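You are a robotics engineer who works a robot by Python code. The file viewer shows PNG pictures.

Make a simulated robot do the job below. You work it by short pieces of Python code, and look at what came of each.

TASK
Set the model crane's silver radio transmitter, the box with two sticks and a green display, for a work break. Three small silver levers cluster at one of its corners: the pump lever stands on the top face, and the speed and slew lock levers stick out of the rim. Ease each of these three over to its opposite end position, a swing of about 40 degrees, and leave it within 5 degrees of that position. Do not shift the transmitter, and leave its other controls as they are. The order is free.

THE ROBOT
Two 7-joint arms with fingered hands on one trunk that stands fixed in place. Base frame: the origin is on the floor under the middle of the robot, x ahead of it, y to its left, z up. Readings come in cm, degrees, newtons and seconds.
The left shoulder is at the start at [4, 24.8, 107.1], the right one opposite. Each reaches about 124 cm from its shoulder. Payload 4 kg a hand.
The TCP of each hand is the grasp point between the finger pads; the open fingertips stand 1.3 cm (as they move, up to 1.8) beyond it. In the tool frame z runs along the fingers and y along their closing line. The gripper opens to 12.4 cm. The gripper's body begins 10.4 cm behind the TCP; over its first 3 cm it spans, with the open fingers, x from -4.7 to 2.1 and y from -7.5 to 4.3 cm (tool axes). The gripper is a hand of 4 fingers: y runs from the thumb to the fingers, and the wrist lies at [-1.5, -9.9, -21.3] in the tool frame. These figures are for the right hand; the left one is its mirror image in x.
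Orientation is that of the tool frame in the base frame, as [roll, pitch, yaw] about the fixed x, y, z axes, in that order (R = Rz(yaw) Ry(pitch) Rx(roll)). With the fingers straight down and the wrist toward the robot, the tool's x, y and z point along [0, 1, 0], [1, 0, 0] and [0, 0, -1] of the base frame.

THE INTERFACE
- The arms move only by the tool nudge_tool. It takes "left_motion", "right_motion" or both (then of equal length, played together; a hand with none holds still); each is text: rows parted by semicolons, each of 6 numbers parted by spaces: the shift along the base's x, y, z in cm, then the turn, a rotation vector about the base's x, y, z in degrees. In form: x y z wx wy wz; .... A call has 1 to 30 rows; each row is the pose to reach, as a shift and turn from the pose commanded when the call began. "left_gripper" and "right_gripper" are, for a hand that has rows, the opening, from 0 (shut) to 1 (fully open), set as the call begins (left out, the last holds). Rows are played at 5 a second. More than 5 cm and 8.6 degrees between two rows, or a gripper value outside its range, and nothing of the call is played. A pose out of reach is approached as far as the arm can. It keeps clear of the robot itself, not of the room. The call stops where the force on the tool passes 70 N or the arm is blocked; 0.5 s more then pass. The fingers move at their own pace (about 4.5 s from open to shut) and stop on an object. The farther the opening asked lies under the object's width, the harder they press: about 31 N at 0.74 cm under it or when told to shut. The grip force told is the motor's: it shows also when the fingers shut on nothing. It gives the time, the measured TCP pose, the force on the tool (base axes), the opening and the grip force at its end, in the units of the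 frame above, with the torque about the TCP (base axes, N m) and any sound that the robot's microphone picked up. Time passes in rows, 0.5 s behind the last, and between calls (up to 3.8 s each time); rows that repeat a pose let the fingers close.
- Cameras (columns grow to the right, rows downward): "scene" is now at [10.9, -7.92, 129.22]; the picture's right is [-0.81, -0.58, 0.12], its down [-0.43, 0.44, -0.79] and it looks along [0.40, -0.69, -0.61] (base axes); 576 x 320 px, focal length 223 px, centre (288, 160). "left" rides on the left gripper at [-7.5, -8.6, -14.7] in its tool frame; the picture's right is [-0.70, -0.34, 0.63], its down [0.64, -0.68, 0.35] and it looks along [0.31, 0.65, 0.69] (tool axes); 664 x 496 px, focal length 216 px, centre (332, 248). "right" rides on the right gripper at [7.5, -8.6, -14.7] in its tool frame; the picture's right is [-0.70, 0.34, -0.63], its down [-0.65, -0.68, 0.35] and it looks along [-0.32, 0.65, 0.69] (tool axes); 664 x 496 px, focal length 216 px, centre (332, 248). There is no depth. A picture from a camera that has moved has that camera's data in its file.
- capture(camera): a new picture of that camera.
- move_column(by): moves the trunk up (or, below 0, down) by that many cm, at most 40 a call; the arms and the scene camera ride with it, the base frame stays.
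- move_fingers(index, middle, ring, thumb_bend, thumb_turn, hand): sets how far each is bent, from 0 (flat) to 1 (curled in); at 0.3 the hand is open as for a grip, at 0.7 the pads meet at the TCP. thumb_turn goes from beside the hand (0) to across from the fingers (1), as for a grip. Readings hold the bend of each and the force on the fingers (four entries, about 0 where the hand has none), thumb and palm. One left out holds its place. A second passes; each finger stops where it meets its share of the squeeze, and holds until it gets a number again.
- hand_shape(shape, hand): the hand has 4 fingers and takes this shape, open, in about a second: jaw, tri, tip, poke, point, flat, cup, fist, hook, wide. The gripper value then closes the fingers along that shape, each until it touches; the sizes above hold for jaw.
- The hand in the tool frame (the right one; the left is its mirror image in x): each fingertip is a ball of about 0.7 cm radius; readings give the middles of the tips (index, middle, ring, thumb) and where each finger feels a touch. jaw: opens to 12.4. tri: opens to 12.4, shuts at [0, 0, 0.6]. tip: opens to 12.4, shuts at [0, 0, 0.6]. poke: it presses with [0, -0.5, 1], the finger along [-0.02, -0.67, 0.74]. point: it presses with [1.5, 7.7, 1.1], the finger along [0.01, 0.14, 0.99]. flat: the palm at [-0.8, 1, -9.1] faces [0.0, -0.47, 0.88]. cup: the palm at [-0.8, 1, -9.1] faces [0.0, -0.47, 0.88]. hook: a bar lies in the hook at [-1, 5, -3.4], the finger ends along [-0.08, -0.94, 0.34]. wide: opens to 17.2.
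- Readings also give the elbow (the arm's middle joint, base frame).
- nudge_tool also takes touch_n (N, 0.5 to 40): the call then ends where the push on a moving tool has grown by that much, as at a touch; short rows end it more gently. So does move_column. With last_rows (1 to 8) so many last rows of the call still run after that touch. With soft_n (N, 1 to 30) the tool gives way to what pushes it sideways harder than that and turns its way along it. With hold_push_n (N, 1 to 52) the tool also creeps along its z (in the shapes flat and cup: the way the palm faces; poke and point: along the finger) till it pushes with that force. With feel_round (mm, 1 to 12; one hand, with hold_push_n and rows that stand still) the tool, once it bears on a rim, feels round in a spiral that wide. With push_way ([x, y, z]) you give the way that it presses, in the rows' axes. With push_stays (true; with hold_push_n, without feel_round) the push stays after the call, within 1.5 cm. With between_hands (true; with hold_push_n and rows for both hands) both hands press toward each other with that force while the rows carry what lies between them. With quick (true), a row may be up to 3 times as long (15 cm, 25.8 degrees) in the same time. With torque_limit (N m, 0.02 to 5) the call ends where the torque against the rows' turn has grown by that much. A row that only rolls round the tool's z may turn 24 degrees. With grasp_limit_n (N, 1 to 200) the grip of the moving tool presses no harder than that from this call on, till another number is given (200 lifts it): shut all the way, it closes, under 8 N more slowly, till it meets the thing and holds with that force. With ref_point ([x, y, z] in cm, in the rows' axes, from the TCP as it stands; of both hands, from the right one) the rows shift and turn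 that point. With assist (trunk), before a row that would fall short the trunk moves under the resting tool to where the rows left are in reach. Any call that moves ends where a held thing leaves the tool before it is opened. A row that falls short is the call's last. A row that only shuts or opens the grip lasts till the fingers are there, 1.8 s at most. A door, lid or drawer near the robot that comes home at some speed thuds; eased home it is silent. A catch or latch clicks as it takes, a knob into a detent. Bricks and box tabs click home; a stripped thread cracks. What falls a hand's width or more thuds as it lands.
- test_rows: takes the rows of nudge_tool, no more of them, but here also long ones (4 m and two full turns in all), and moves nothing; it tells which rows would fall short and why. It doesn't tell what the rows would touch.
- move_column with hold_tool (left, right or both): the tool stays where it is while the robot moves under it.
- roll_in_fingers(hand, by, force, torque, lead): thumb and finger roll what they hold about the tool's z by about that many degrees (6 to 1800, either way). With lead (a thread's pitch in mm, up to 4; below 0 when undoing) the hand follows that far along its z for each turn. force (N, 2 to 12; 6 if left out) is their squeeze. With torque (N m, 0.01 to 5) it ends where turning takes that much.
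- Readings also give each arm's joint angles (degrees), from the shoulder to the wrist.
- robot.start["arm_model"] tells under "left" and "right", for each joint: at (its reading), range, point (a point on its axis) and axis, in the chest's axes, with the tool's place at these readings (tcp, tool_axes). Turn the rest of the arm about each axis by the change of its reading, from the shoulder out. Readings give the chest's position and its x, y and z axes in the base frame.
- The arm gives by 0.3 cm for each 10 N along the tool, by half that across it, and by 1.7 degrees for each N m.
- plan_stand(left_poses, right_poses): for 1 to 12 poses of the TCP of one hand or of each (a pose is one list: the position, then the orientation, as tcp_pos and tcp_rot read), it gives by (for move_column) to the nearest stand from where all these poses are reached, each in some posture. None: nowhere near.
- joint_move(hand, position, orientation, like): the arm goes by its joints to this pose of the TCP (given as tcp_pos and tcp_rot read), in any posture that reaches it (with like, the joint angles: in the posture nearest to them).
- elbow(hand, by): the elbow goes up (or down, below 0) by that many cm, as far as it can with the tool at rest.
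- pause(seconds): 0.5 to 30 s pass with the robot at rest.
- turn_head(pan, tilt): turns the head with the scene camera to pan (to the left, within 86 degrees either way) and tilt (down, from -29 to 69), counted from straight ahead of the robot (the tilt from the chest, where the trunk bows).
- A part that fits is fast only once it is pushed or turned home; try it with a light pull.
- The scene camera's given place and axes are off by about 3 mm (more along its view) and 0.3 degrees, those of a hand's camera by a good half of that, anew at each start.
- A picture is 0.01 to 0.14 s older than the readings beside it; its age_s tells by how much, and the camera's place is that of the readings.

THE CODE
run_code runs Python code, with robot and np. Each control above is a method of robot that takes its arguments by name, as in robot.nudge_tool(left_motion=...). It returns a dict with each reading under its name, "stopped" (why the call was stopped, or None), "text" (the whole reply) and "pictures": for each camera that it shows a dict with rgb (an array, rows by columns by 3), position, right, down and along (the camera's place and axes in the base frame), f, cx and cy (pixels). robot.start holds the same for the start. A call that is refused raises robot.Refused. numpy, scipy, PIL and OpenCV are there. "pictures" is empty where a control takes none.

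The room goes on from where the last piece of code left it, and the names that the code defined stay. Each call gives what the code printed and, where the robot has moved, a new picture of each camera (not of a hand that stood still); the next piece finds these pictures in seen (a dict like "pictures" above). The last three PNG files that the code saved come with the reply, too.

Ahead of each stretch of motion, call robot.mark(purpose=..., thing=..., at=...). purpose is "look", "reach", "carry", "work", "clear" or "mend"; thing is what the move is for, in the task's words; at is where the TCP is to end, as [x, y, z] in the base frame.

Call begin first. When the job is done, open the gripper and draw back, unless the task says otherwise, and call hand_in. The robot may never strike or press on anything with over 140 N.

Request:
begin()

```text
The code runs in /workdir/runs/start0.
time: 0.0
left_tcp_pos: [76.81, -9.71, 89.54]
left_tcp_rot: [-179.9, 0.0, 90.1]
left_force: [-0.6, -0.1, 0.0]
left_wrist_torque: [0.01, -0.01, 0.02]
left_gripper_width: 12.36
left_grasp_force: 0.1
left_shape: jaw
left_bend: [0.3, 0.3, 0.3, 0.3, 0.98]
left_finger forces: [0.0, 0.1, 0.0, 0.1, 0.0, 0.1]
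left_fingertips: [[-0.73, 6.95, 0.56], [0.9, 6.86, 0.45], [2.63, 6.98, 0.0], [-0.08, -6.94, 0.1]]
left_joint angles: [65.3, 3.3, -43.2, 99.0, 17.0, -110.6, 47.2]
left_elbow: [48.82, 25.36, 80.91]
right_tcp_pos: [51.24, -74.64, 92.9]
right_tcp_rot: [-179.9, -0.1, 90.0]
right_force: [0.1, -0.4, -0.2]
right_wrist_torque: [0.0, -0.02, 0.0]
right_gripper_width: 12.4
right_grasp_force: 0.0
right_shape: jaw
right_bend: [0.3, 0.3, 0.3, 0.3, 0.98]
right_finger forces: [0.1, 0.0, 0.0, 0.0, 0.0, 0.0]
right_fingertips: [[0.75, 6.91, 0.51], [-0.95, 6.89, 0.51], [-2.6, 6.98, -0.05], [-0.03, -6.88, 0.09]]
right_joint angles: [40.6, 117.7, -44.9, 110.2, 109.1, -36.9, -0.1]
right_elbow: [-5.81, -72.03, 126.95]
trunk travel left (down, up): [-23.3, 24.4]
chest position: [0.49, -0.51, 107.39]
chest axes: [[0.9891, 0.0011, -0.1471], [-0.0004, 1.0, 0.0048], [0.1471, -0.0047, 0.9891]]
head pan, tilt: [-54.8, 32.4]
at 0 s; pictures: scene, right, left
```

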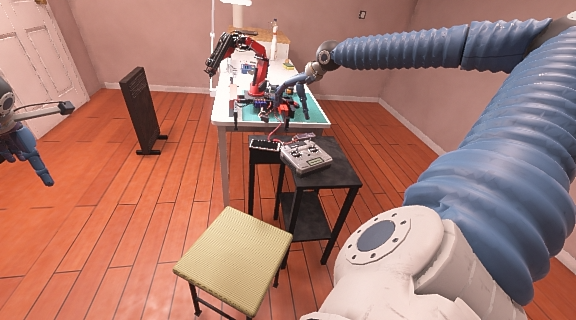

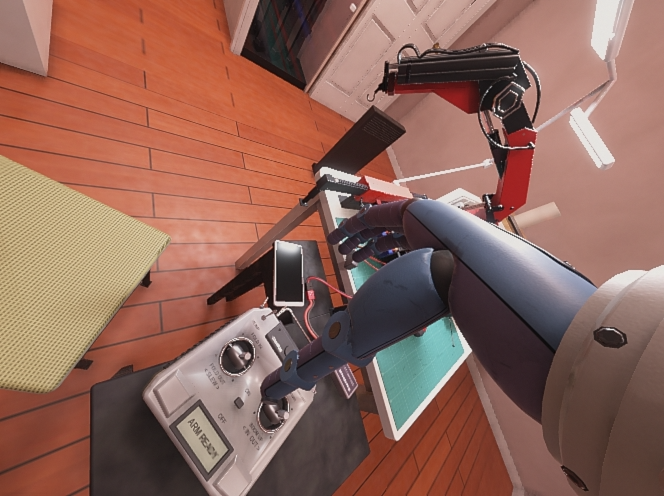

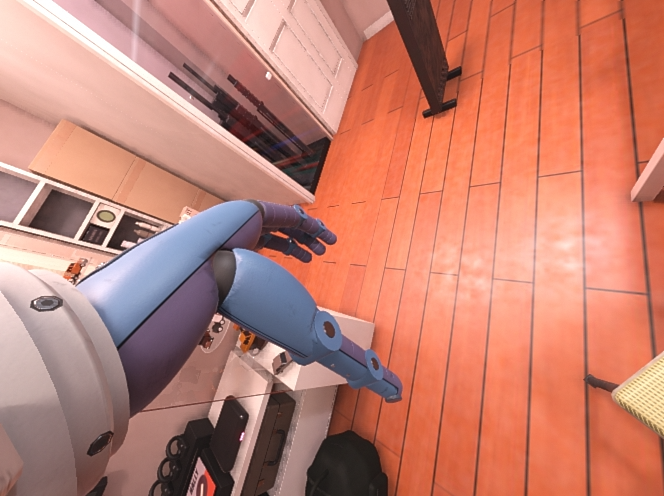

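```python
from PIL import Image
import cv2, json
print(robot.start.keys())
for k,v in robot.start['pictures'].items():
    print(k,{a:b for a,b in v.items() if a!='rgb'})
print(robot.start['arm_model'])
def crop(p,box,s,name):
    im=Image.fromarray(p['rgb']).crop(box)
    im=im.resize((im.width*s,im.height*s),Image.LANCZOS); im.save(name)
P0=robot.start['pictures']
crop(P0['scene'],(240,110,370,200),8,'a.png')
crop(P0['right'],(130,280,370,496),5,'b.png')
```

```text
dict_keys(['stopped', 'text', 'time', 'left_tcp_pos', 'left_tcp_rot', 'left_force', 'left_wrist_torque', 'left_gripper_width', 'left_grasp_force', 'left_shape', 'left_bend', 'left_finger forces', 'left_fingertips', 'left_joint angles', 'left_elbow', 'right_tcp_pos', 'right_tcp_rot', 'right_force', 'right_wrist_torque', 'right_gripper_width', 'right_grasp_force', 'right_shape', 'right_bend', 'right_finger forces', 'right_fingertips', 'right_joint angles', 'right_elbow', 'trunk travel left (down, up)', 'chest position', 'chest axes', 'head pan, tilt', 'pictures', 'arm_model'])
scene {'position': array([ 10.9 ,  -7.92, 129.22]), 'right': array([-0.8083, -0.5769,  0.1175]), 'down': array([-0.4299,  0.442 , -0.7873]), 'along': array([ 0.4023, -0.6869, -0.6053]), 'f': 223.0, 'cx': 288.0, 'cy': 160.0, 'age_s': 0.091}
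right {'position': array([ 42.86, -67.22, 107.63]), 'right': array([ 0.3377, -0.6969,  0.6326]), 'down': array([-0.6823, -0.6443, -0.3456]), 'along': array([ 0.6485, -0.3149, -0.6931]), 'f': 216.0, 'cx': 332.0, 'cy': 248.0, 'age_s': 0.098}
left {'position': array([ 68.2 , -17.17, 104.16]), 'right': array([-0.3361, -0.6964, -0.6341]), 'down': array([-0.6825,  0.6441, -0.3455]), 'along': array([ 0.649 ,  0.3167, -0.6917]), 'f': 216.0, 'cx': 332.0, 'cy': 248.0, 'age_s': 0.099}
{'left': {'at': [65.25, 3.34, -43.16, 98.98, 17.04, -110.63, 47.17], 'range': [[-66.0, 170.0], [-23.0, 147.0], [-147.0, 147.0], [2.0, 144.0], [-164.0, 164.0], [-115.0, 115.0], [-172.0, 172.0]], 'point': [[3.56, 16.79, 0.08], [3.57, 25.32, 0.04], [17.74, 26.19, -6.43], [52.04, 25.73, -19.15], [58.47, 15.09, -9.41], [64.76, -7.12, 13.66], [68.69, -7.15, 9.81]], 'axis': [[-0.0007, -1.0, 0.0047], [0.4151, 0.004, 0.9098], [-0.9083, -0.0558, 0.4146], [-0.2457, -0.731, -0.6366], [-0.1927, 0.6805, -0.707], [-0.5133, -0.684, -0.5184], [-0.7148, 0.0064, 0.6993]], 'slides': [False, False, False, False, False, False, False], 'tcp': [77.75, -8.79, -5.92], 'tool_axes': [[0.0006, 1.0, -0.0085], [0.9887, 0.0007, 0.15], [0.15, -0.0085, -0.9887]]}, 'right': {'at': [40.62, 117.66, -44.9, 110.18, 109.1, -36.9, -0.13], 'range': [[-66.0, 170.0], [-23.0, 147.0], [-147.0, 147.0], [2.0, 144.0], [-164.0, 164.0], [-115.0, 115.0], [-172.0, 172.0]], 'point': [[3.54, -15.76, 0.23], [3.54, -24.29, 0.27], [-1.21, -38.08, 5.81], [-8.83, -71.46, 18.72], [6.55, -74.95, 17.93], [38.91, -75.06, 13.68], [42.84, -75.1, 9.83]], 'axis': [[-0.0007, -1.0, 0.0047], [-0.7565, -0.0026, -0.654], [-0.3042, -0.8839, 0.3553], [0.1239, 0.3331, 0.9347], [0.9915, -0.0034, -0.1302], [-0.0025, -1.0, 0.0067], [0.7147, -0.0065, -0.6994]], 'slides': [False,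 False, False, False, False, False, False], 'tcp': [51.9, -73.74, -5.93], 'tool_axes': [[0.0009, 1.0, -0.0084], [0.9887, 0.0004, 0.1498], [0.1498, -0.0084, -0.9887]]}}
at 0 s; pictures: a.png, b.png
```

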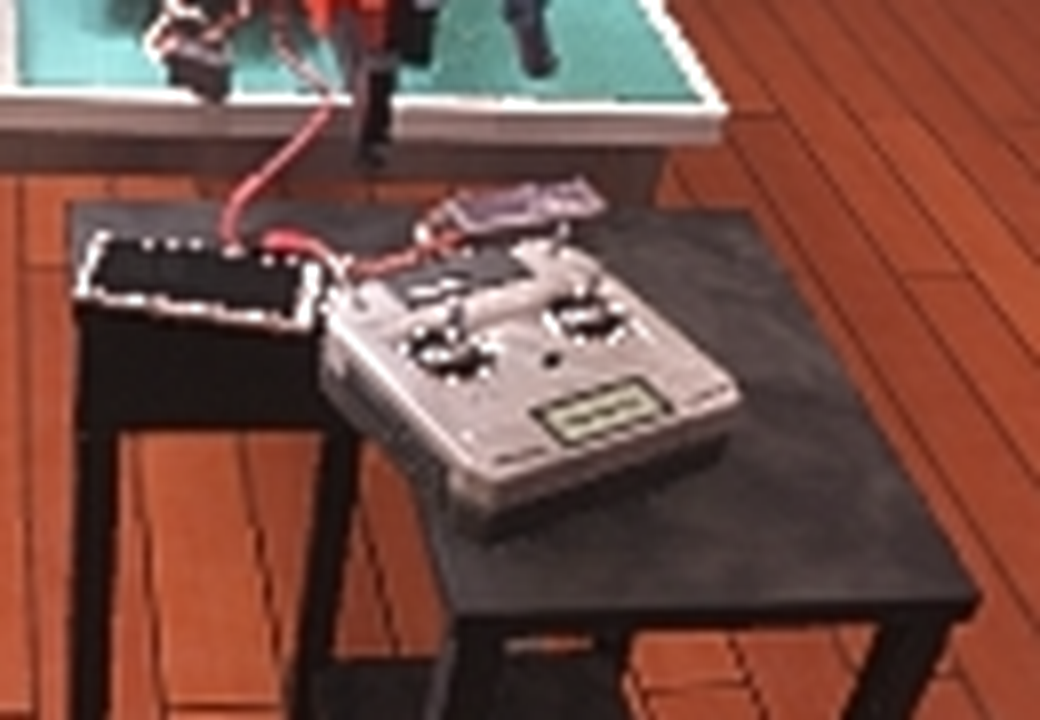

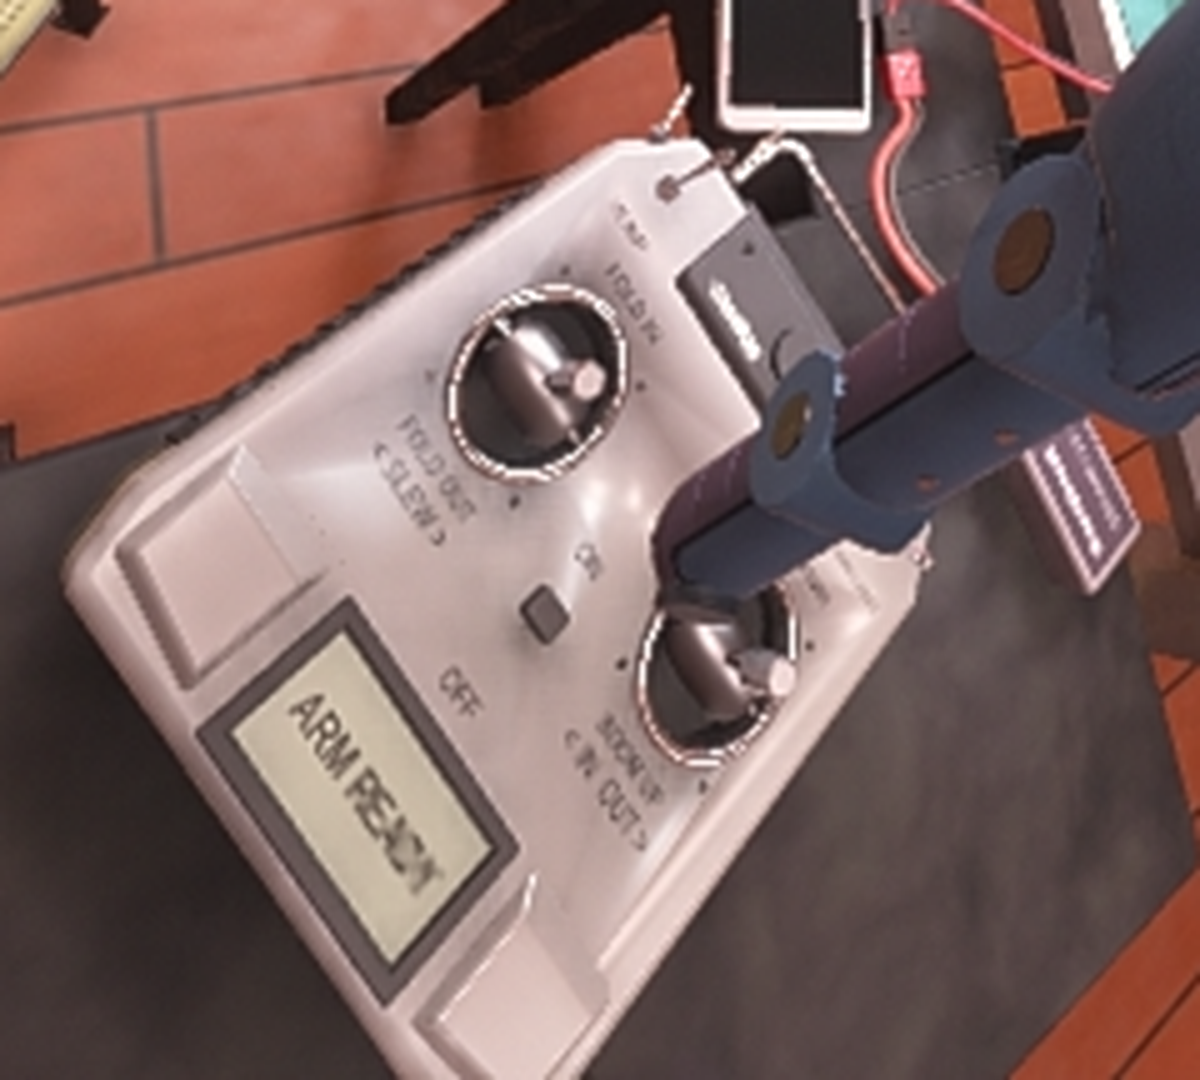

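```python
def ray(p,u,v):
    d=p['along']+p['right']*(u-p['cx'])/p['f']+p['down']*(v-p['cy'])/p['f']
    return np.array(p['position'],float), d/np.linalg.norm(d)
def tri(obs):
    A=np.zeros((3,3));b=np.zeros(3)
    rs=[ray(*o) for o in obs]
    for o,d in rs:
        M=np.eye(3)-np.outer(d,d);A+=M;b+=M@o
    x=np.linalg.solve(A,b)
    return x,[float(np.linalg.norm(np.cross(x-o,d))) for o,d in rs]
def proj(p,X):
    d=np.array(X,float)-p['position']
    z=d@p['along']
    return np.array([p['cx']+p['f']*(d@p['right'])/z,p['cy']+p['f']*(d@p['down'])/z]).T
def onz(p,u,v,z):
    o,d=ray(p,u,v);return o+d*(z-o[2])/d[2]
np.set_printoptions(precision=2,suppress=True)
S=lambda x,y:(P0['scene'],240+x/8,110+y/8)
R=lambda x,y:(P0['right'],130+x/5,280+y/5)
for n,a,b in [('power',(551,358),(545,613)),('disp',(603,411),(358,800)),('dispTL',(530,410),(350,597)),('dispTR',(645,372),(517,853)),('dispBR',(677,408),(388,1005)),('dispBL',(560,452),(197,735)),('pumpbase',(358,303),(667,190)),('phoneC',(305,330),(722,130)),('phoneD',(320,262),(870,130)),('stickL',(450,352),(537,383)),('stickR',(587,320),(718,670))]:
    print(n,tri([S(*a),R(*b)]))
crop(P0['right'],(240,285,310,345),16,'b.png')
```

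```text
power (array([ 43.34, -80.51,  73.64]), [0.08566501816652025, 0.08566501816653971])
disp (array([ 38.95, -78.7 ,  73.45]), [0.11115019685685025, 0.11115019685688185])
dispTL (array([ 41.94, -76.04,  73.36]), [0.024619183014537634, 0.024619183014519253])
dispTR (array([ 39.  , -82.91,  73.68]), [0.08718446781130004, 0.0871844678112636])
dispBR (array([ 36.17, -81.71,  73.47]), [0.05940329128299781, 0.05940329128298337])
dispBL (array([ 39.  , -74.79,  72.97]), [0.25351015457559023, 0.2535101545755734])
pumpbase (array([ 53.93, -77.41,  73.45]), [0.20795696992888915, 0.20795696992888318])
phoneC (array([ 58.7 , -79.68,  67.97]), [0.2603349244899841, 0.2603349244900016])
phoneD (array([ 61.8 , -84.91,  68.92]), [0.1425959442956743, 0.14259594429568376])
stickL (array([ 47.65, -77.1 ,  73.58]), [0.11599532519162135, 0.11599532519163135])
stickR (array([ 44.04, -86.12,  73.01]), [0.2218896787462779, 0.2218896787462946])
at 0 s; pictures: b.png
```

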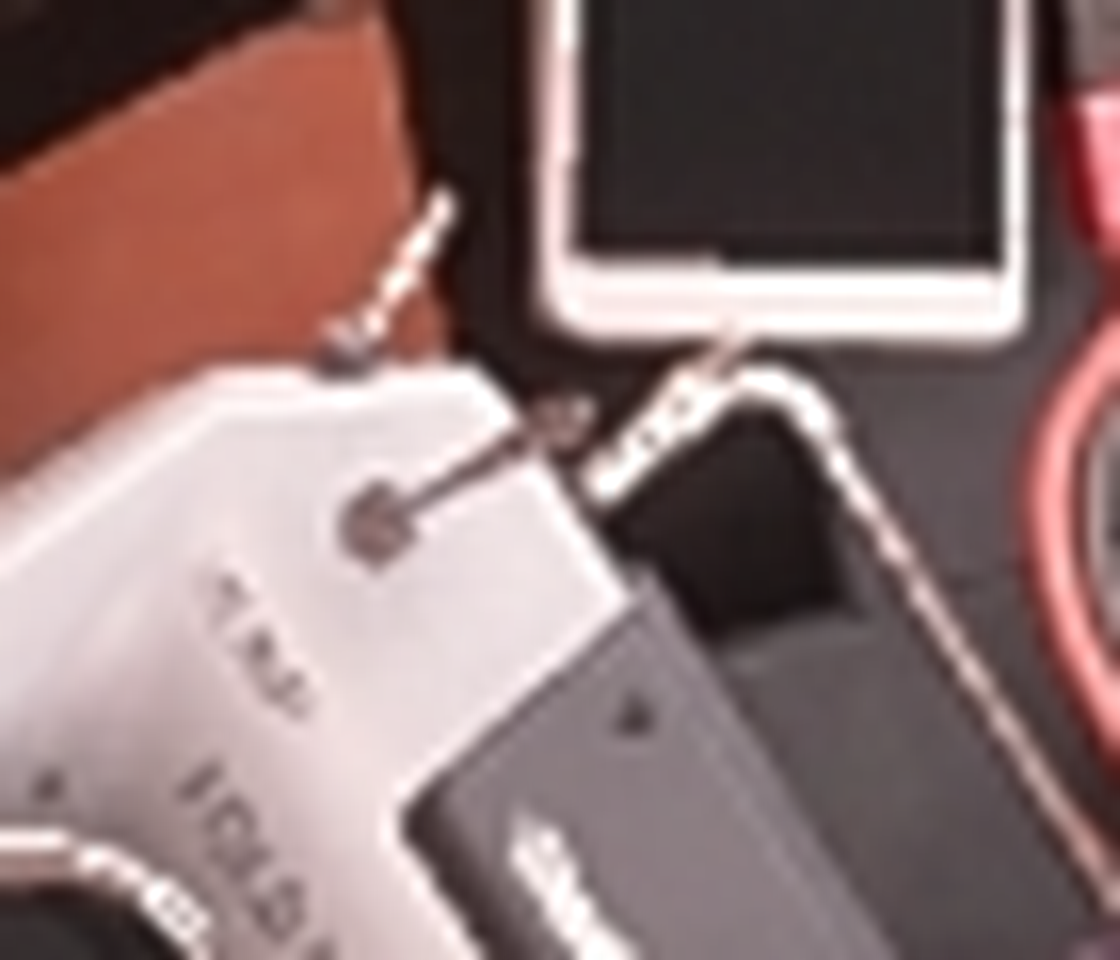

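```python
Q=lambda x,y:(P0['right'],240+x/16,285+y/16)
for n,a in [('chamA',(215,372)),('chamB',(475,370)),('topedge',(625,600)),('pumpbase',(378,522))]:
    print(n,onz(*Q(*a),73.3))
for n,a in [('pumptip',(580,412)),('l2base',(345,355)),('l2tip',(445,195)),('l3base',(600,490)),('l3tip',(740,335)),('handlecorner',(770,375)),('handle2',(1110,850))]:
    print(n,[onz(*Q(*a),z) for z in (70,71,72,73,75,76)])
# rectified top view
def ortho(p,z,x0,x1,y0,y1,s=40):
    xs=np.arange(x1,x0,-1/s); ys=np.arange(y1,y0,-1/s)
    X,Y=np.meshgrid(xs,ys,indexing='ij')
    uv=proj(p,np.stack([X.ravel(),Y.ravel(),np.full(X.size,z)],1)).reshape(X.shape+(2,)).astype(np.float32)-0.5
    return cv2.remap(p['rgb'],uv[...,0],uv[...,1],cv2.INTER_CUBIC)
Image.fromarray(ortho(P0['right'],73.3,30,70,-100,-60,25)).save('a.png')
Image.fromarray(ortho(P0['scene'],73.3,30,70,-100,-60,25)).save('b.png')
crop(P0['scene'],(190,20,380,200),6,'c.png')
```

```text
chamA [ 54.15 -75.34  73.3 ]
chamB [ 55.62 -77.58  73.3 ]
topedge [ 54.59 -80.22  73.3 ]
pumpbase [ 53.85 -77.54  73.3 ]
pumptip [array([ 57.14, -79.89,  70.  ]), array([ 56.76, -79.56,  71.  ]), array([ 56.38, -79.22,  72.  ]), array([ 56.  , -78.88,  73.  ]), array([ 55.24, -78.21,  75.  ]), array([ 54.86, -77.87,  76.  ])]
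l2base [array([ 56.16, -77.22,  70.  ]), array([ 55.81, -76.95,  71.  ]), array([ 55.46, -76.69,  72.  ]), array([ 55.1 , -76.42,  73.  ]), array([ 54.39, -75.89,  75.  ]), array([ 54.04, -75.63,  76.  ])]
l2tip [array([ 58.26, -77.2 ,  70.  ]), array([ 57.85, -76.93,  71.  ]), array([ 57.44, -76.67,  72.  ]), array([ 57.03, -76.4 ,  73.  ]), array([ 56.21, -75.87,  75.  ]), array([ 55.8 , -75.61,  76.  ])]
l3base [array([ 56.55, -80.57,  70.  ]), array([ 56.19, -80.21,  71.  ]), array([ 55.83, -79.86,  72.  ]), array([ 55.46, -79.5 ,  73.  ]), array([ 54.73, -78.79,  75.  ]), array([ 54.37, -78.44,  76.  ])]
l3tip [array([ 58.98, -81.13,  70.  ]), array([ 58.55, -80.76,  71.  ]), array([ 58.12, -80.4 ,  72.  ]), array([ 57.69, -80.03,  73.  ]), array([ 56.84, -79.29,  75.  ]), array([ 56.41, -78.92,  76.  ])]
handlecorner [array([ 58.8 , -81.71,  70.  ]), array([ 58.38, -81.33,  71.  ]), array([ 57.95, -80.94,  72.  ]), array([ 57.53, -80.56,  73.  ]), array([ 56.68, -79.79,  75.  ]), array([ 56.26, -79.4 ,  76.  ])]
handle2 [array([ 56.54, -88.49,  70.  ]), array([ 56.17, -87.92,  71.  ]), array([ 55.81, -87.36,  72.  ]), array([ 55.45, -86.79,  73.  ]), array([ 54.72, -85.66,  75.  ]), array([ 54.36, -85.1 ,  76.  ])]
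at 0 s; pictures: a.png, b.png, c.png
```

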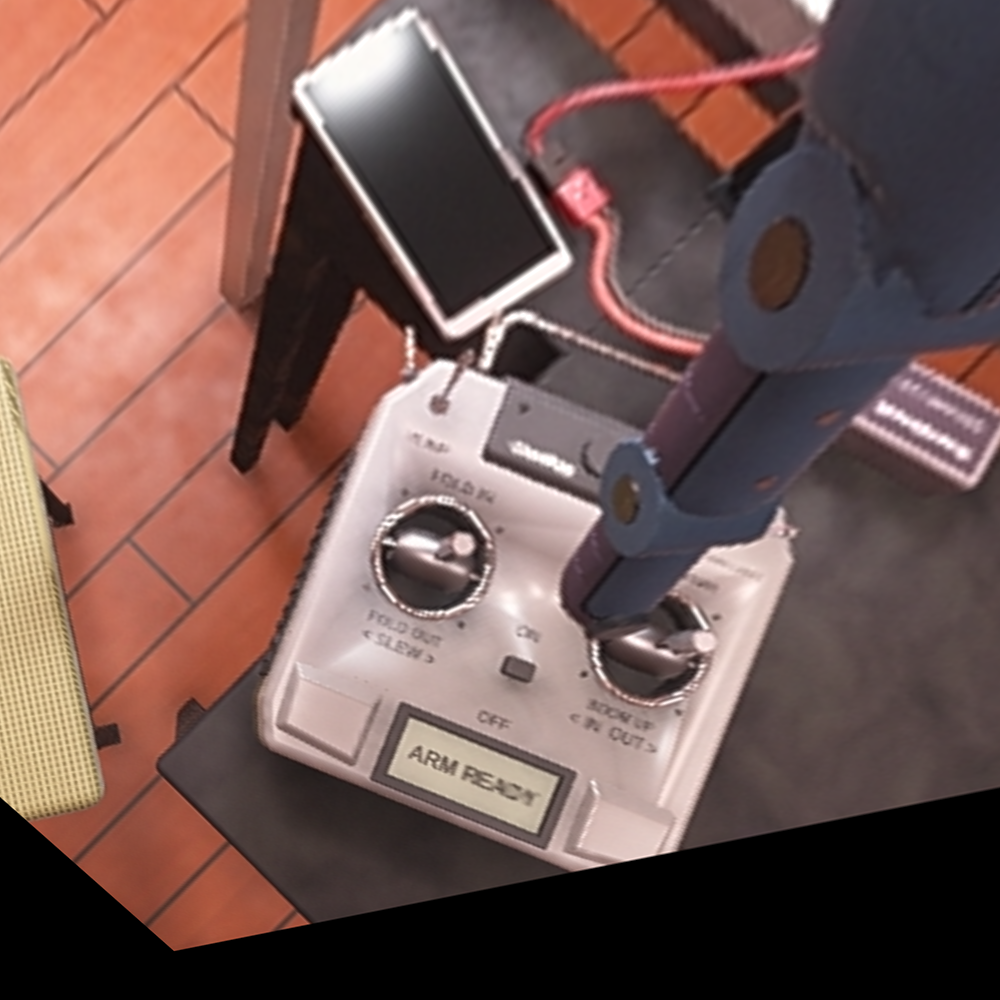

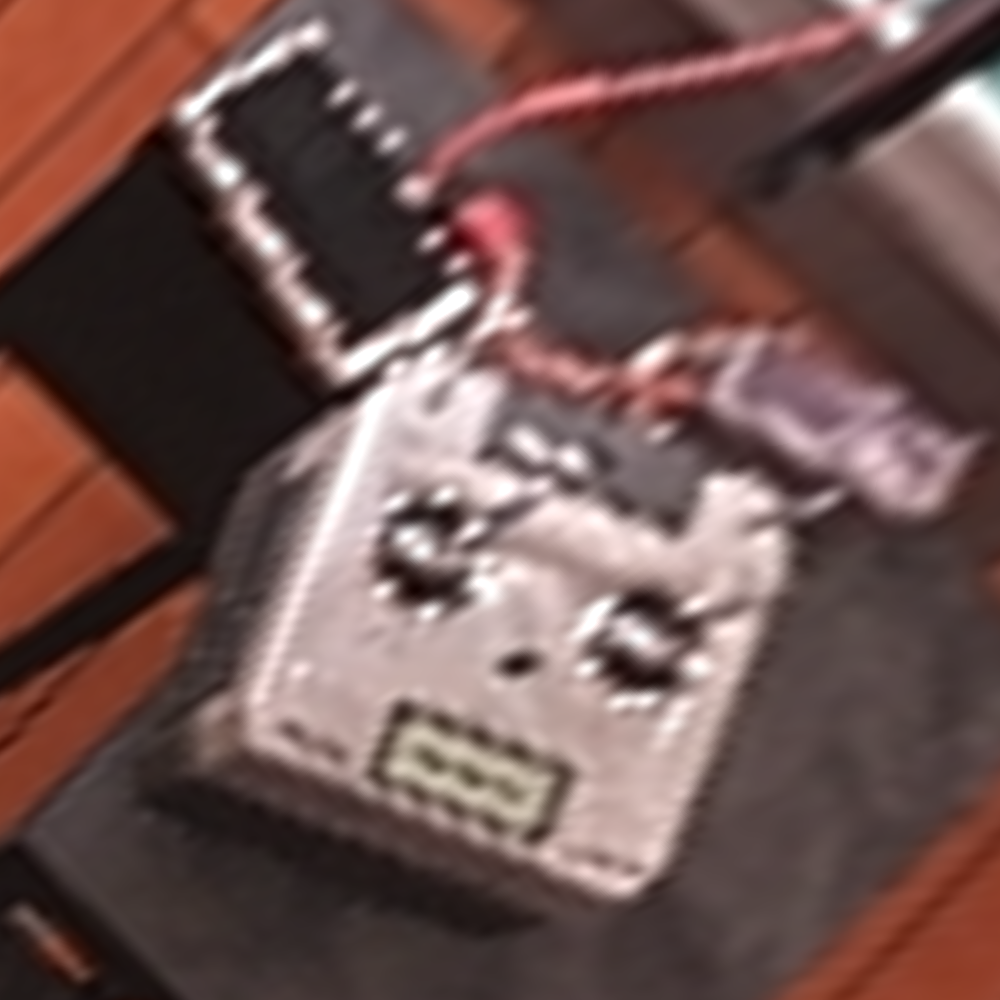

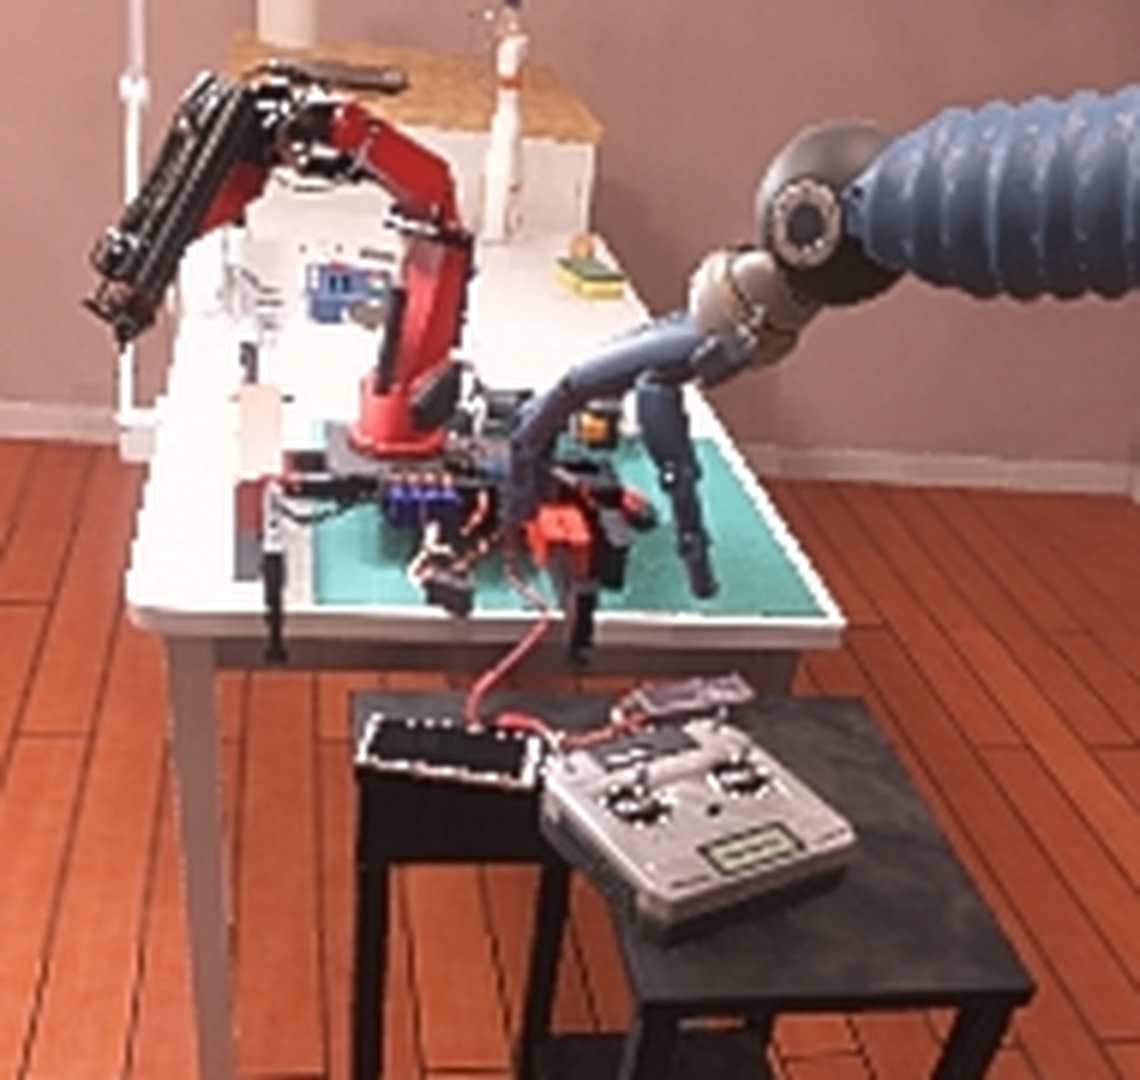

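```python
robot.mark(purpose="reach",thing="levers at the transmitter's corner",at=[58,-75,80])
r=robot.hand_shape(shape='poke',hand='right')
print(r['text'])
```

```text
time: 1.6
left_tcp_pos: [76.85, -9.76, 89.56]
left_tcp_rot: [-179.9, 0.0, 90.0]
left_force: [0.0, -0.3, 0.6]
left_wrist_torque: [-0.02, 0.01, 0.0]
left_gripper_width: 12.36
left_grasp_force: 0.0
left_shape: jaw
left_bend: [0.3, 0.3, 0.3, 0.3, 0.98]
left_finger forces: [0.0, 0.1, 0.0, 0.1, 0.0, 0.1]
left_fingertips: [[-0.73, 6.95, 0.56], [0.9, 6.86, 0.45], [2.63, 6.98, 0.0], [-0.08, -6.94, 0.1]]
left_joint angles: [65.3, 3.3, -43.2, 98.9, 17.1, -110.7, 47.1]
left_elbow: [49.15, 25.09, 80.78]
right_tcp_pos: [51.24, -74.69, 92.88]
right_tcp_rot: [-179.9, -0.1, 90.0]
right_force: [-0.2, 0.0, 0.8]
right_wrist_torque: [-0.01, -0.04, -0.01]
right_gripper_width: 0.01
right_grasp_force: 0.0
right_shape: poke
right_bend: [0.68, 0.89, 0.93, 0.4, 0.96]
right_finger forces: [0.1, 0.1, 0.0, 0.0, 0.0, 0.1]
right_fingertips: [[-0.01, 0.5, 0.77], [-0.99, -0.75, -5.02], [-2.4, -0.98, -6.38], [1.24, 0.97, -4.49]]
right_joint angles: [40.6, 117.6, -44.9, 110.1, 109.2, -37.0, -0.2]
right_elbow: [-5.81, -72.03, 126.95]
trunk travel left (down, up): [-23.3, 24.4]
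chest position: [0.49, -0.51, 107.39]
chest axes: [[0.9891, 0.0007, -0.147], [0.0, 1.0, 0.0048], [0.147, -0.0047, 0.9891]]
head pan, tilt: [-54.8, 32.4]
at 2 s; pictures: scene, right
```

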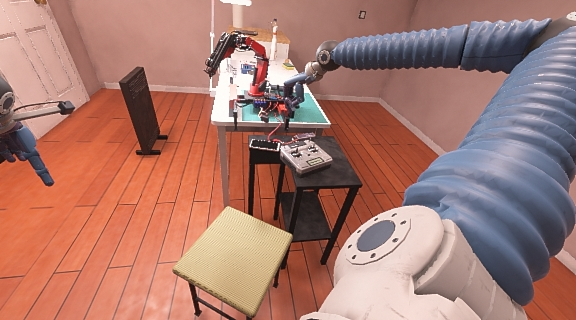

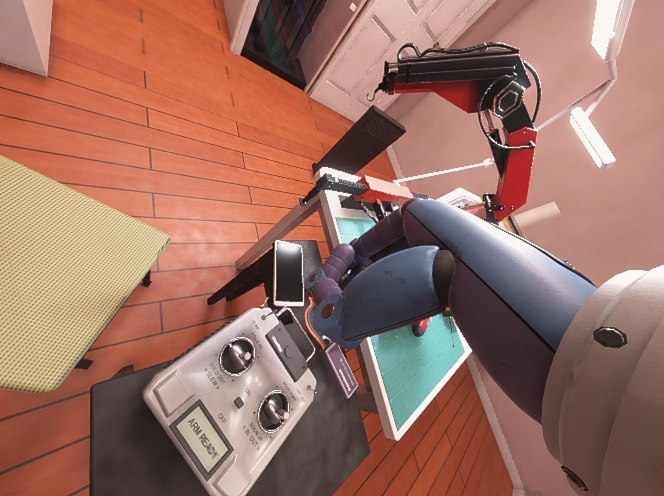

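```python
from scipy.spatial.transform import Rotation as Rot
P1=dict(seen)
def pose(r): return np.array(r['right_tcp_pos'],float), Rot.from_euler('xyz',r['right_tcp_rot'],degrees=True).as_matrix()
def tip(r,i=0):
    p,Rm=pose(r); return p+Rm@np.array(r['right_fingertips'][i])
print([proj(P1['right'],tip(r,i)) for i in range(4)])
crop(P1['right'],(230,200,400,360),6,'a.png')
def ori(head,pitch=0,roll=0):
    R0=np.array([[0,1,0],[1,0,0],[0,0,-1.]]).T
    return Rot.from_euler('z',head,degrees=True).as_matrix()@Rot.from_euler('x',roll,degrees=True).as_matrix()@Rot.from_euler('y',-pitch,degrees=True).as_matrix()@R0
def rows_to(p0,R0,p1,R1,n=None,step=2.5,astep=6,ease=True):
    rv=Rot.from_matrix(R1@R0.T).as_rotvec(degrees=True); d=np.array(p1)-p0
    if n is None: n=int(max(2,np.ceil(max(np.linalg.norm(d)/step,np.linalg.norm(rv)/astep))))
    t=np.arange(1,n+1)/n
    if ease: t=0.5*t+0.5*(3*t**2-2*t**3)
    return [np.r_[d*s,rv*s] for s in t]
def txt(rows): return '; '.join(' '.join('%.3f'%x for x in w) for w in rows)
p,Rm=pose(r)
for h,pt in [(-60,0),(-90,0),(-90,20),(-110,20),(-110,0),(-130,10)]:
    t=robot.test_rows(right_motion=txt(rows_to(p,Rm,[58,-72,80],ori(h,pt))))
    print(h,pt,t['text'])
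```

```text
[array([314.21, 295.12]), array([367.93, 302.18]), array([397.57, 314.18]), array([347.33, 264.59])]
-60 0 every row is in reach
right fingertips at the last pose, as now bent (base frame): [[58.2, -72.4, 79.4], [56.8, -71.7, 85.2], [55.3, -72.2, 86.6], [59.4, -72.1, 84.7]]
-90 0 every row is in reach
right fingertips at the last pose, as now bent (base frame): [[57.9, -72.4, 79.4], [57.0, -71.1, 85.2], [55.5, -70.8, 86.6], [59.0, -72.8, 84.7]]
-90 20 every row is in reach
right fingertips at the last pose, as now bent (base frame): [[57.9, -72.7, 79.6], [57.0, -69.5, 84.6], [55.5, -68.7, 85.8], [59.0, -71.2, 84.7]]
-110 20 every row is in reach
right fingertips at the last pose, as now bent (base frame): [[57.6, -72.6, 79.6], [57.9, -69.3, 84.6], [56.7, -68.1, 85.8], [59.2, -71.6, 84.7]]
-110 0 every row is in reach
right fingertips at the last pose, as now bent (base frame): [[57.7, -72.4, 79.4], [57.3, -70.9, 85.2], [56.0, -70.1, 86.6], [58.6, -73.1, 84.7]]
-130 10 every row is in reach
right fingertips at the last pose, as now bent (base frame): [[57.4, -72.4, 79.5], [58.2, -70.1, 85.0], [57.4, -68.7, 86.3], [58.6, -72.7, 84.8]]
at 2 s; pictures: scene, a.png
```

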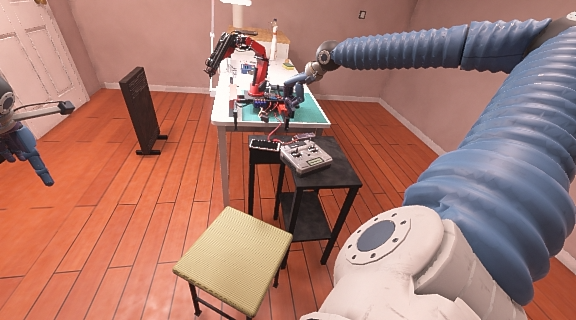

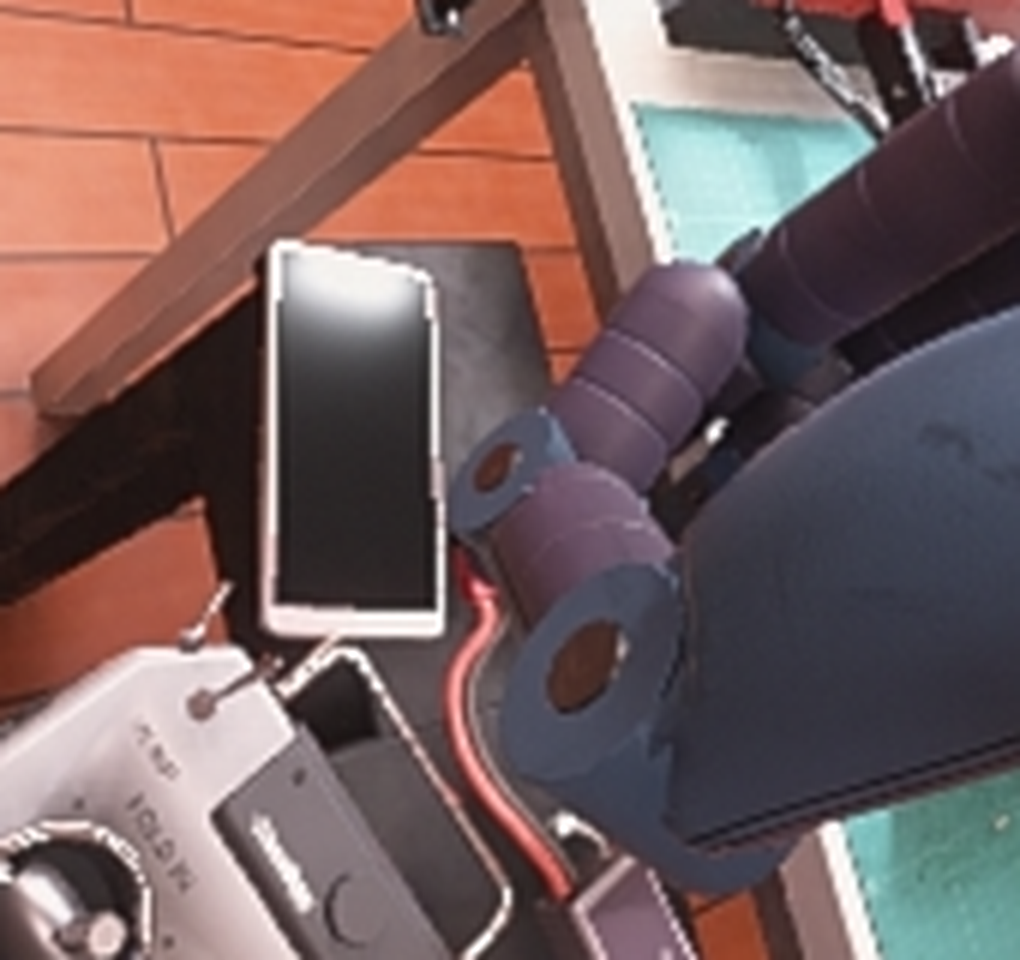

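```python
C=lambda x,y:(P0['scene'],190+x/6,20+y/6)
for n,a,b in [('hook',(122,345),(371,98)),('boomend',(100,280),(386,75)),('knuckle',(320,130),(510,97)),('outrig',(275,655),(303,199)),('tablecorner',(135,605),(321,169)),('tablecorner2',(845,622),(394,440))]:
    print(n,tri([C(*a),(P1['right'],*b)]))
print('stick top',tri([S(457,308),R(588,380)]))
print('stool',tri([(P0['scene'],292,234),(P1['right'],170,238)]))
print('blk table',tri([S(455,613),(P1['right'],91,389)]))
for h,pt in [(-100,25),(-100,35),(-110,30),(-120,30)]:
    t=robot.test_rows(right_motion=txt(rows_to(p,Rm,[57,-78,81],ori(h,pt))))
    print(h,pt,t)
```

```text
hook (array([ 87.65, -67.12,  95.77]), [1.0618660276893808, 1.061866027689413])
boomend (array([ 88.66, -66.5 ,  99.6 ]), [1.3303142181191252, 1.330314218119129])
knuckle (array([ 81.66, -79.58, 109.91]), [0.5369539237618236, 0.5369539237618373])
outrig (array([ 77.42, -70.6 ,  75.63]), [0.029428941923858677, 0.029428941923849893])
tablecorner (array([ 92.24, -69.61,  74.14]), [0.1897053315511981, 0.18970533155121555])
tablecorner2 (array([  48.1 , -109.42,   75.96]), [0.24805647790143934, 0.24805647790144267])
stick top (array([ 47.91, -77.49,  76.15]), [0.10431732984538147, 0.10431732984540666])
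stool (array([ 45.52, -56.82,  59.27]), [14.31212035343263, 14.31212035343264])
blk table (array([ 38.81, -66.04,  67.94]), [0.2556754433414331, 0.2556754433414487])
-100 25 {'stopped': None, 'text': 'every row is in reach\nright fingertips at the last pose, as now bent (base frame): [[56.8, -78.7, 80.7], [56.5, -75.0, 85.4], [55.2, -73.9, 86.5], [58.2, -77.0, 85.7]]', 'every row is in reach': '', 'right fingertips at the last pose, as now bent (base frame)': [[56.8, -78.7, 80.7], [56.5, -75.0, 85.4], [55.2, -73.9, 86.5], [58.2, -77.0, 85.7]], 'pictures': {}}
-100 35 {'stopped': None, 'text': 'every row is in reach\nright fingertips at the last pose, as now bent (base frame): [[56.7, -78.8, 80.9], [56.6, -74.3, 84.9], [55.3, -73.0, 85.8], [58.3, -76.3, 85.4]]', 'every row is in reach': '', 'right fingertips at the last pose, as now bent (base frame)': [[56.7, -78.8, 80.9], [56.6, -74.3, 84.9], [55.3, -73.0, 85.8], [58.3, -76.3, 85.4]], 'pictures': {}}
-110 30 {'stopped': None, 'text': 'every row is in reach\nright fingertips at the last pose, as now bent (base frame): [[56.6, -78.7, 80.8], [57.1, -74.6, 85.1], [56.1, -73.2, 86.2], [58.4, -76.9, 85.6]]', 'every row is in reach': '', 'right fingertips at the last pose, as now bent (base frame)': [[56.6, -78.7, 80.8], [57.1, -74.6, 85.1], [56.1, -73.2, 86.2], [58.4, -76.9, 85.6]], 'pictures': {}}
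-120 30 {'stopped': None, 'text': 'every row is in reach\nright fingertips at the last pose, as now bent (base frame): [[56.5, -78.6, 80.8], [57.7, -74.7, 85.1], [56.9, -73.1, 86.2], [58.6, -77.2, 85.6]]', 'every row is in reach': '', 'right fingertips at the last pose, as now bent (base frame)': [[56.5, -78.6, 80.8], [57.7, -74.7, 85.1], [56.9, -73.1, 86.2], [58.6, -77.2, 85.6]], 'pictures': {}}
at 2 s; pictures: scene
```

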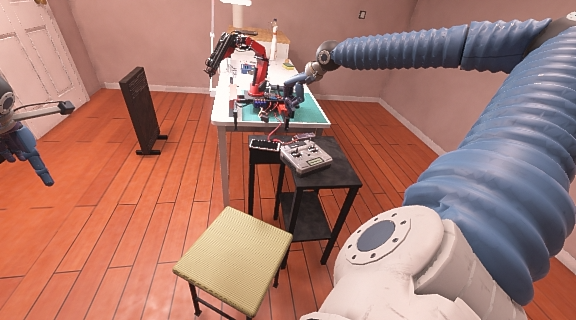

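```python
CP=np.array([51.24,-74.69,92.88]); CR=pose(r)[1]
LOG=[]
def brief(r):
    print('t',r['time'],'stop',r['stopped'],'tcp',r['right_tcp_pos'],r['right_tcp_rot'],'F',r['right_force'],'ff',r['right_finger forces'],'tip',tip(r))
    for l in r['text'].split('\n'):
        if any(w in l for w in ('sound','touch','mean','short','click','heard')): print('   ',l)
def go(p1,R1=None,**kw):
    global r,CP,CR
    if R1 is None: R1=CR
    k={a:kw.pop(a) for a in ('n','step','astep','ease') if a in kw}
    r=robot.nudge_tool(right_motion=txt(rows_to(CP,CR,p1,R1,**k)),**kw)
    if r['stopped']: CP,CR=pose(r)
    else: CP=np.array(p1,float);CR=R1
    LOG.append(r);brief(r);return r
robot.mark(purpose="reach",thing="levers at the transmitter's corner",at=[57,-78,81.5])
go([55,-77,85],ori(-50,12))
print(r['pictures'].keys())
V1=r['pictures'].get('right') or robot.capture(camera='right')['pictures']['right']
go([57,-78,81.5],ori(-100,25))
V2=r['pictures'].get('right') or robot.capture(camera='right')['pictures']['right']
print(r['text'])
def zoom(p,X,h,s,name):
    u,v=np.round(proj(p,X)).astype(int); box=(u-h,v-h,u+h,v+h); crop(p,box,s,name); print(name,box,s); return box
zoom(V1,[55.5,-78,73],45,12,'a.png');zoom(V2,[55.5,-78,73],45,12,'b.png')
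```

```text
t 4.6 stop None tcp [54.93, -76.91, 85.12] [167.9, -0.1, 40.1] F [-0.1, 0.5, 0.3] ff [0.1, 0.0, 0.0, 0.0, 0.1, 0.1] tip [ 55.02 -77.06  84.63]
dict_keys([])
t 8.4 stop None tcp [57.09, -77.8, 81.51] [154.9, 0.4, -9.7] F [-0.3, 0.4, -0.5] ff [0.1, 0.1, 0.0, 0.0, 0.1, 0.1] tip [ 57.01 -78.07  81.07]
time: 8.4
left_tcp_pos: [76.85, -9.75, 89.52]
left_tcp_rot: [-179.9, 0.0, 90.1]
left_force: [0.3, 0.1, 0.1]
left_wrist_torque: [0.0, -0.02, 0.03]
left_gripper_width: 12.36
left_grasp_force: 0.0
left_shape: jaw
left_bend: [0.3, 0.3, 0.3, 0.3, 0.98]
left_finger forces: [0.1, 0.0, 0.0, 0.0, 0.0, 0.1]
left_fingertips: [[-0.73, 6.95, 0.56], [0.9, 6.86, 0.45], [2.63, 6.98, 0.0], [-0.08, -6.94, 0.1]]
left_joint angles: [65.3, 3.3, -43.2, 99.0, 17.0, -110.8, 47.2]
left_elbow: [49.15, 25.09, 80.78]
right_tcp_pos: [57.09, -77.8, 81.51]
right_tcp_rot: [154.9, 0.4, -9.7]
right_force: [-0.3, 0.4, -0.5]
right_wrist_torque: [-0.03, 0.02, -0.02]
right_gripper_width: 0.01
right_grasp_force: 0.0
right_shape: poke
right_bend: [0.71, 0.93, 0.95, 0.4, 1.0]
right_finger forces: [0.1, 0.1, 0.0, 0.0, 0.1, 0.1]
right_fingertips: [[-0.03, 0.07, 0.52], [-0.94, -0.78, -5.61], [-2.35, -1.03, -6.69], [0.7, 0.5, -4.66]]
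right_joint angles: [-25.6, 118.5, 3.5, 107.6, 57.0, -94.8, 137.1]
right_elbow: [20.73, -70.4, 125.9]
right joints allow a turn about the tool's z of: [50.0, -360.0]
trunk travel left (down, up): [-23.3, 24.4]
chest position: [0.5, -0.54, 107.47]
chest axes: [[0.9889, 0.0008, -0.1484], [-0.0002, 1.0, 0.0043], [0.1484, -0.0042, 0.9889]]
head pan, tilt: [-54.8, 32.4]
a.png (np.int64(211), np.int64(283), np.int64(301), np.int64(373)) 12
b.png (np.int64(225), np.int64(303), np.int64(315), np.int64(393)) 12
at 8 s; pictures: scene, right, a.png, b.png
```

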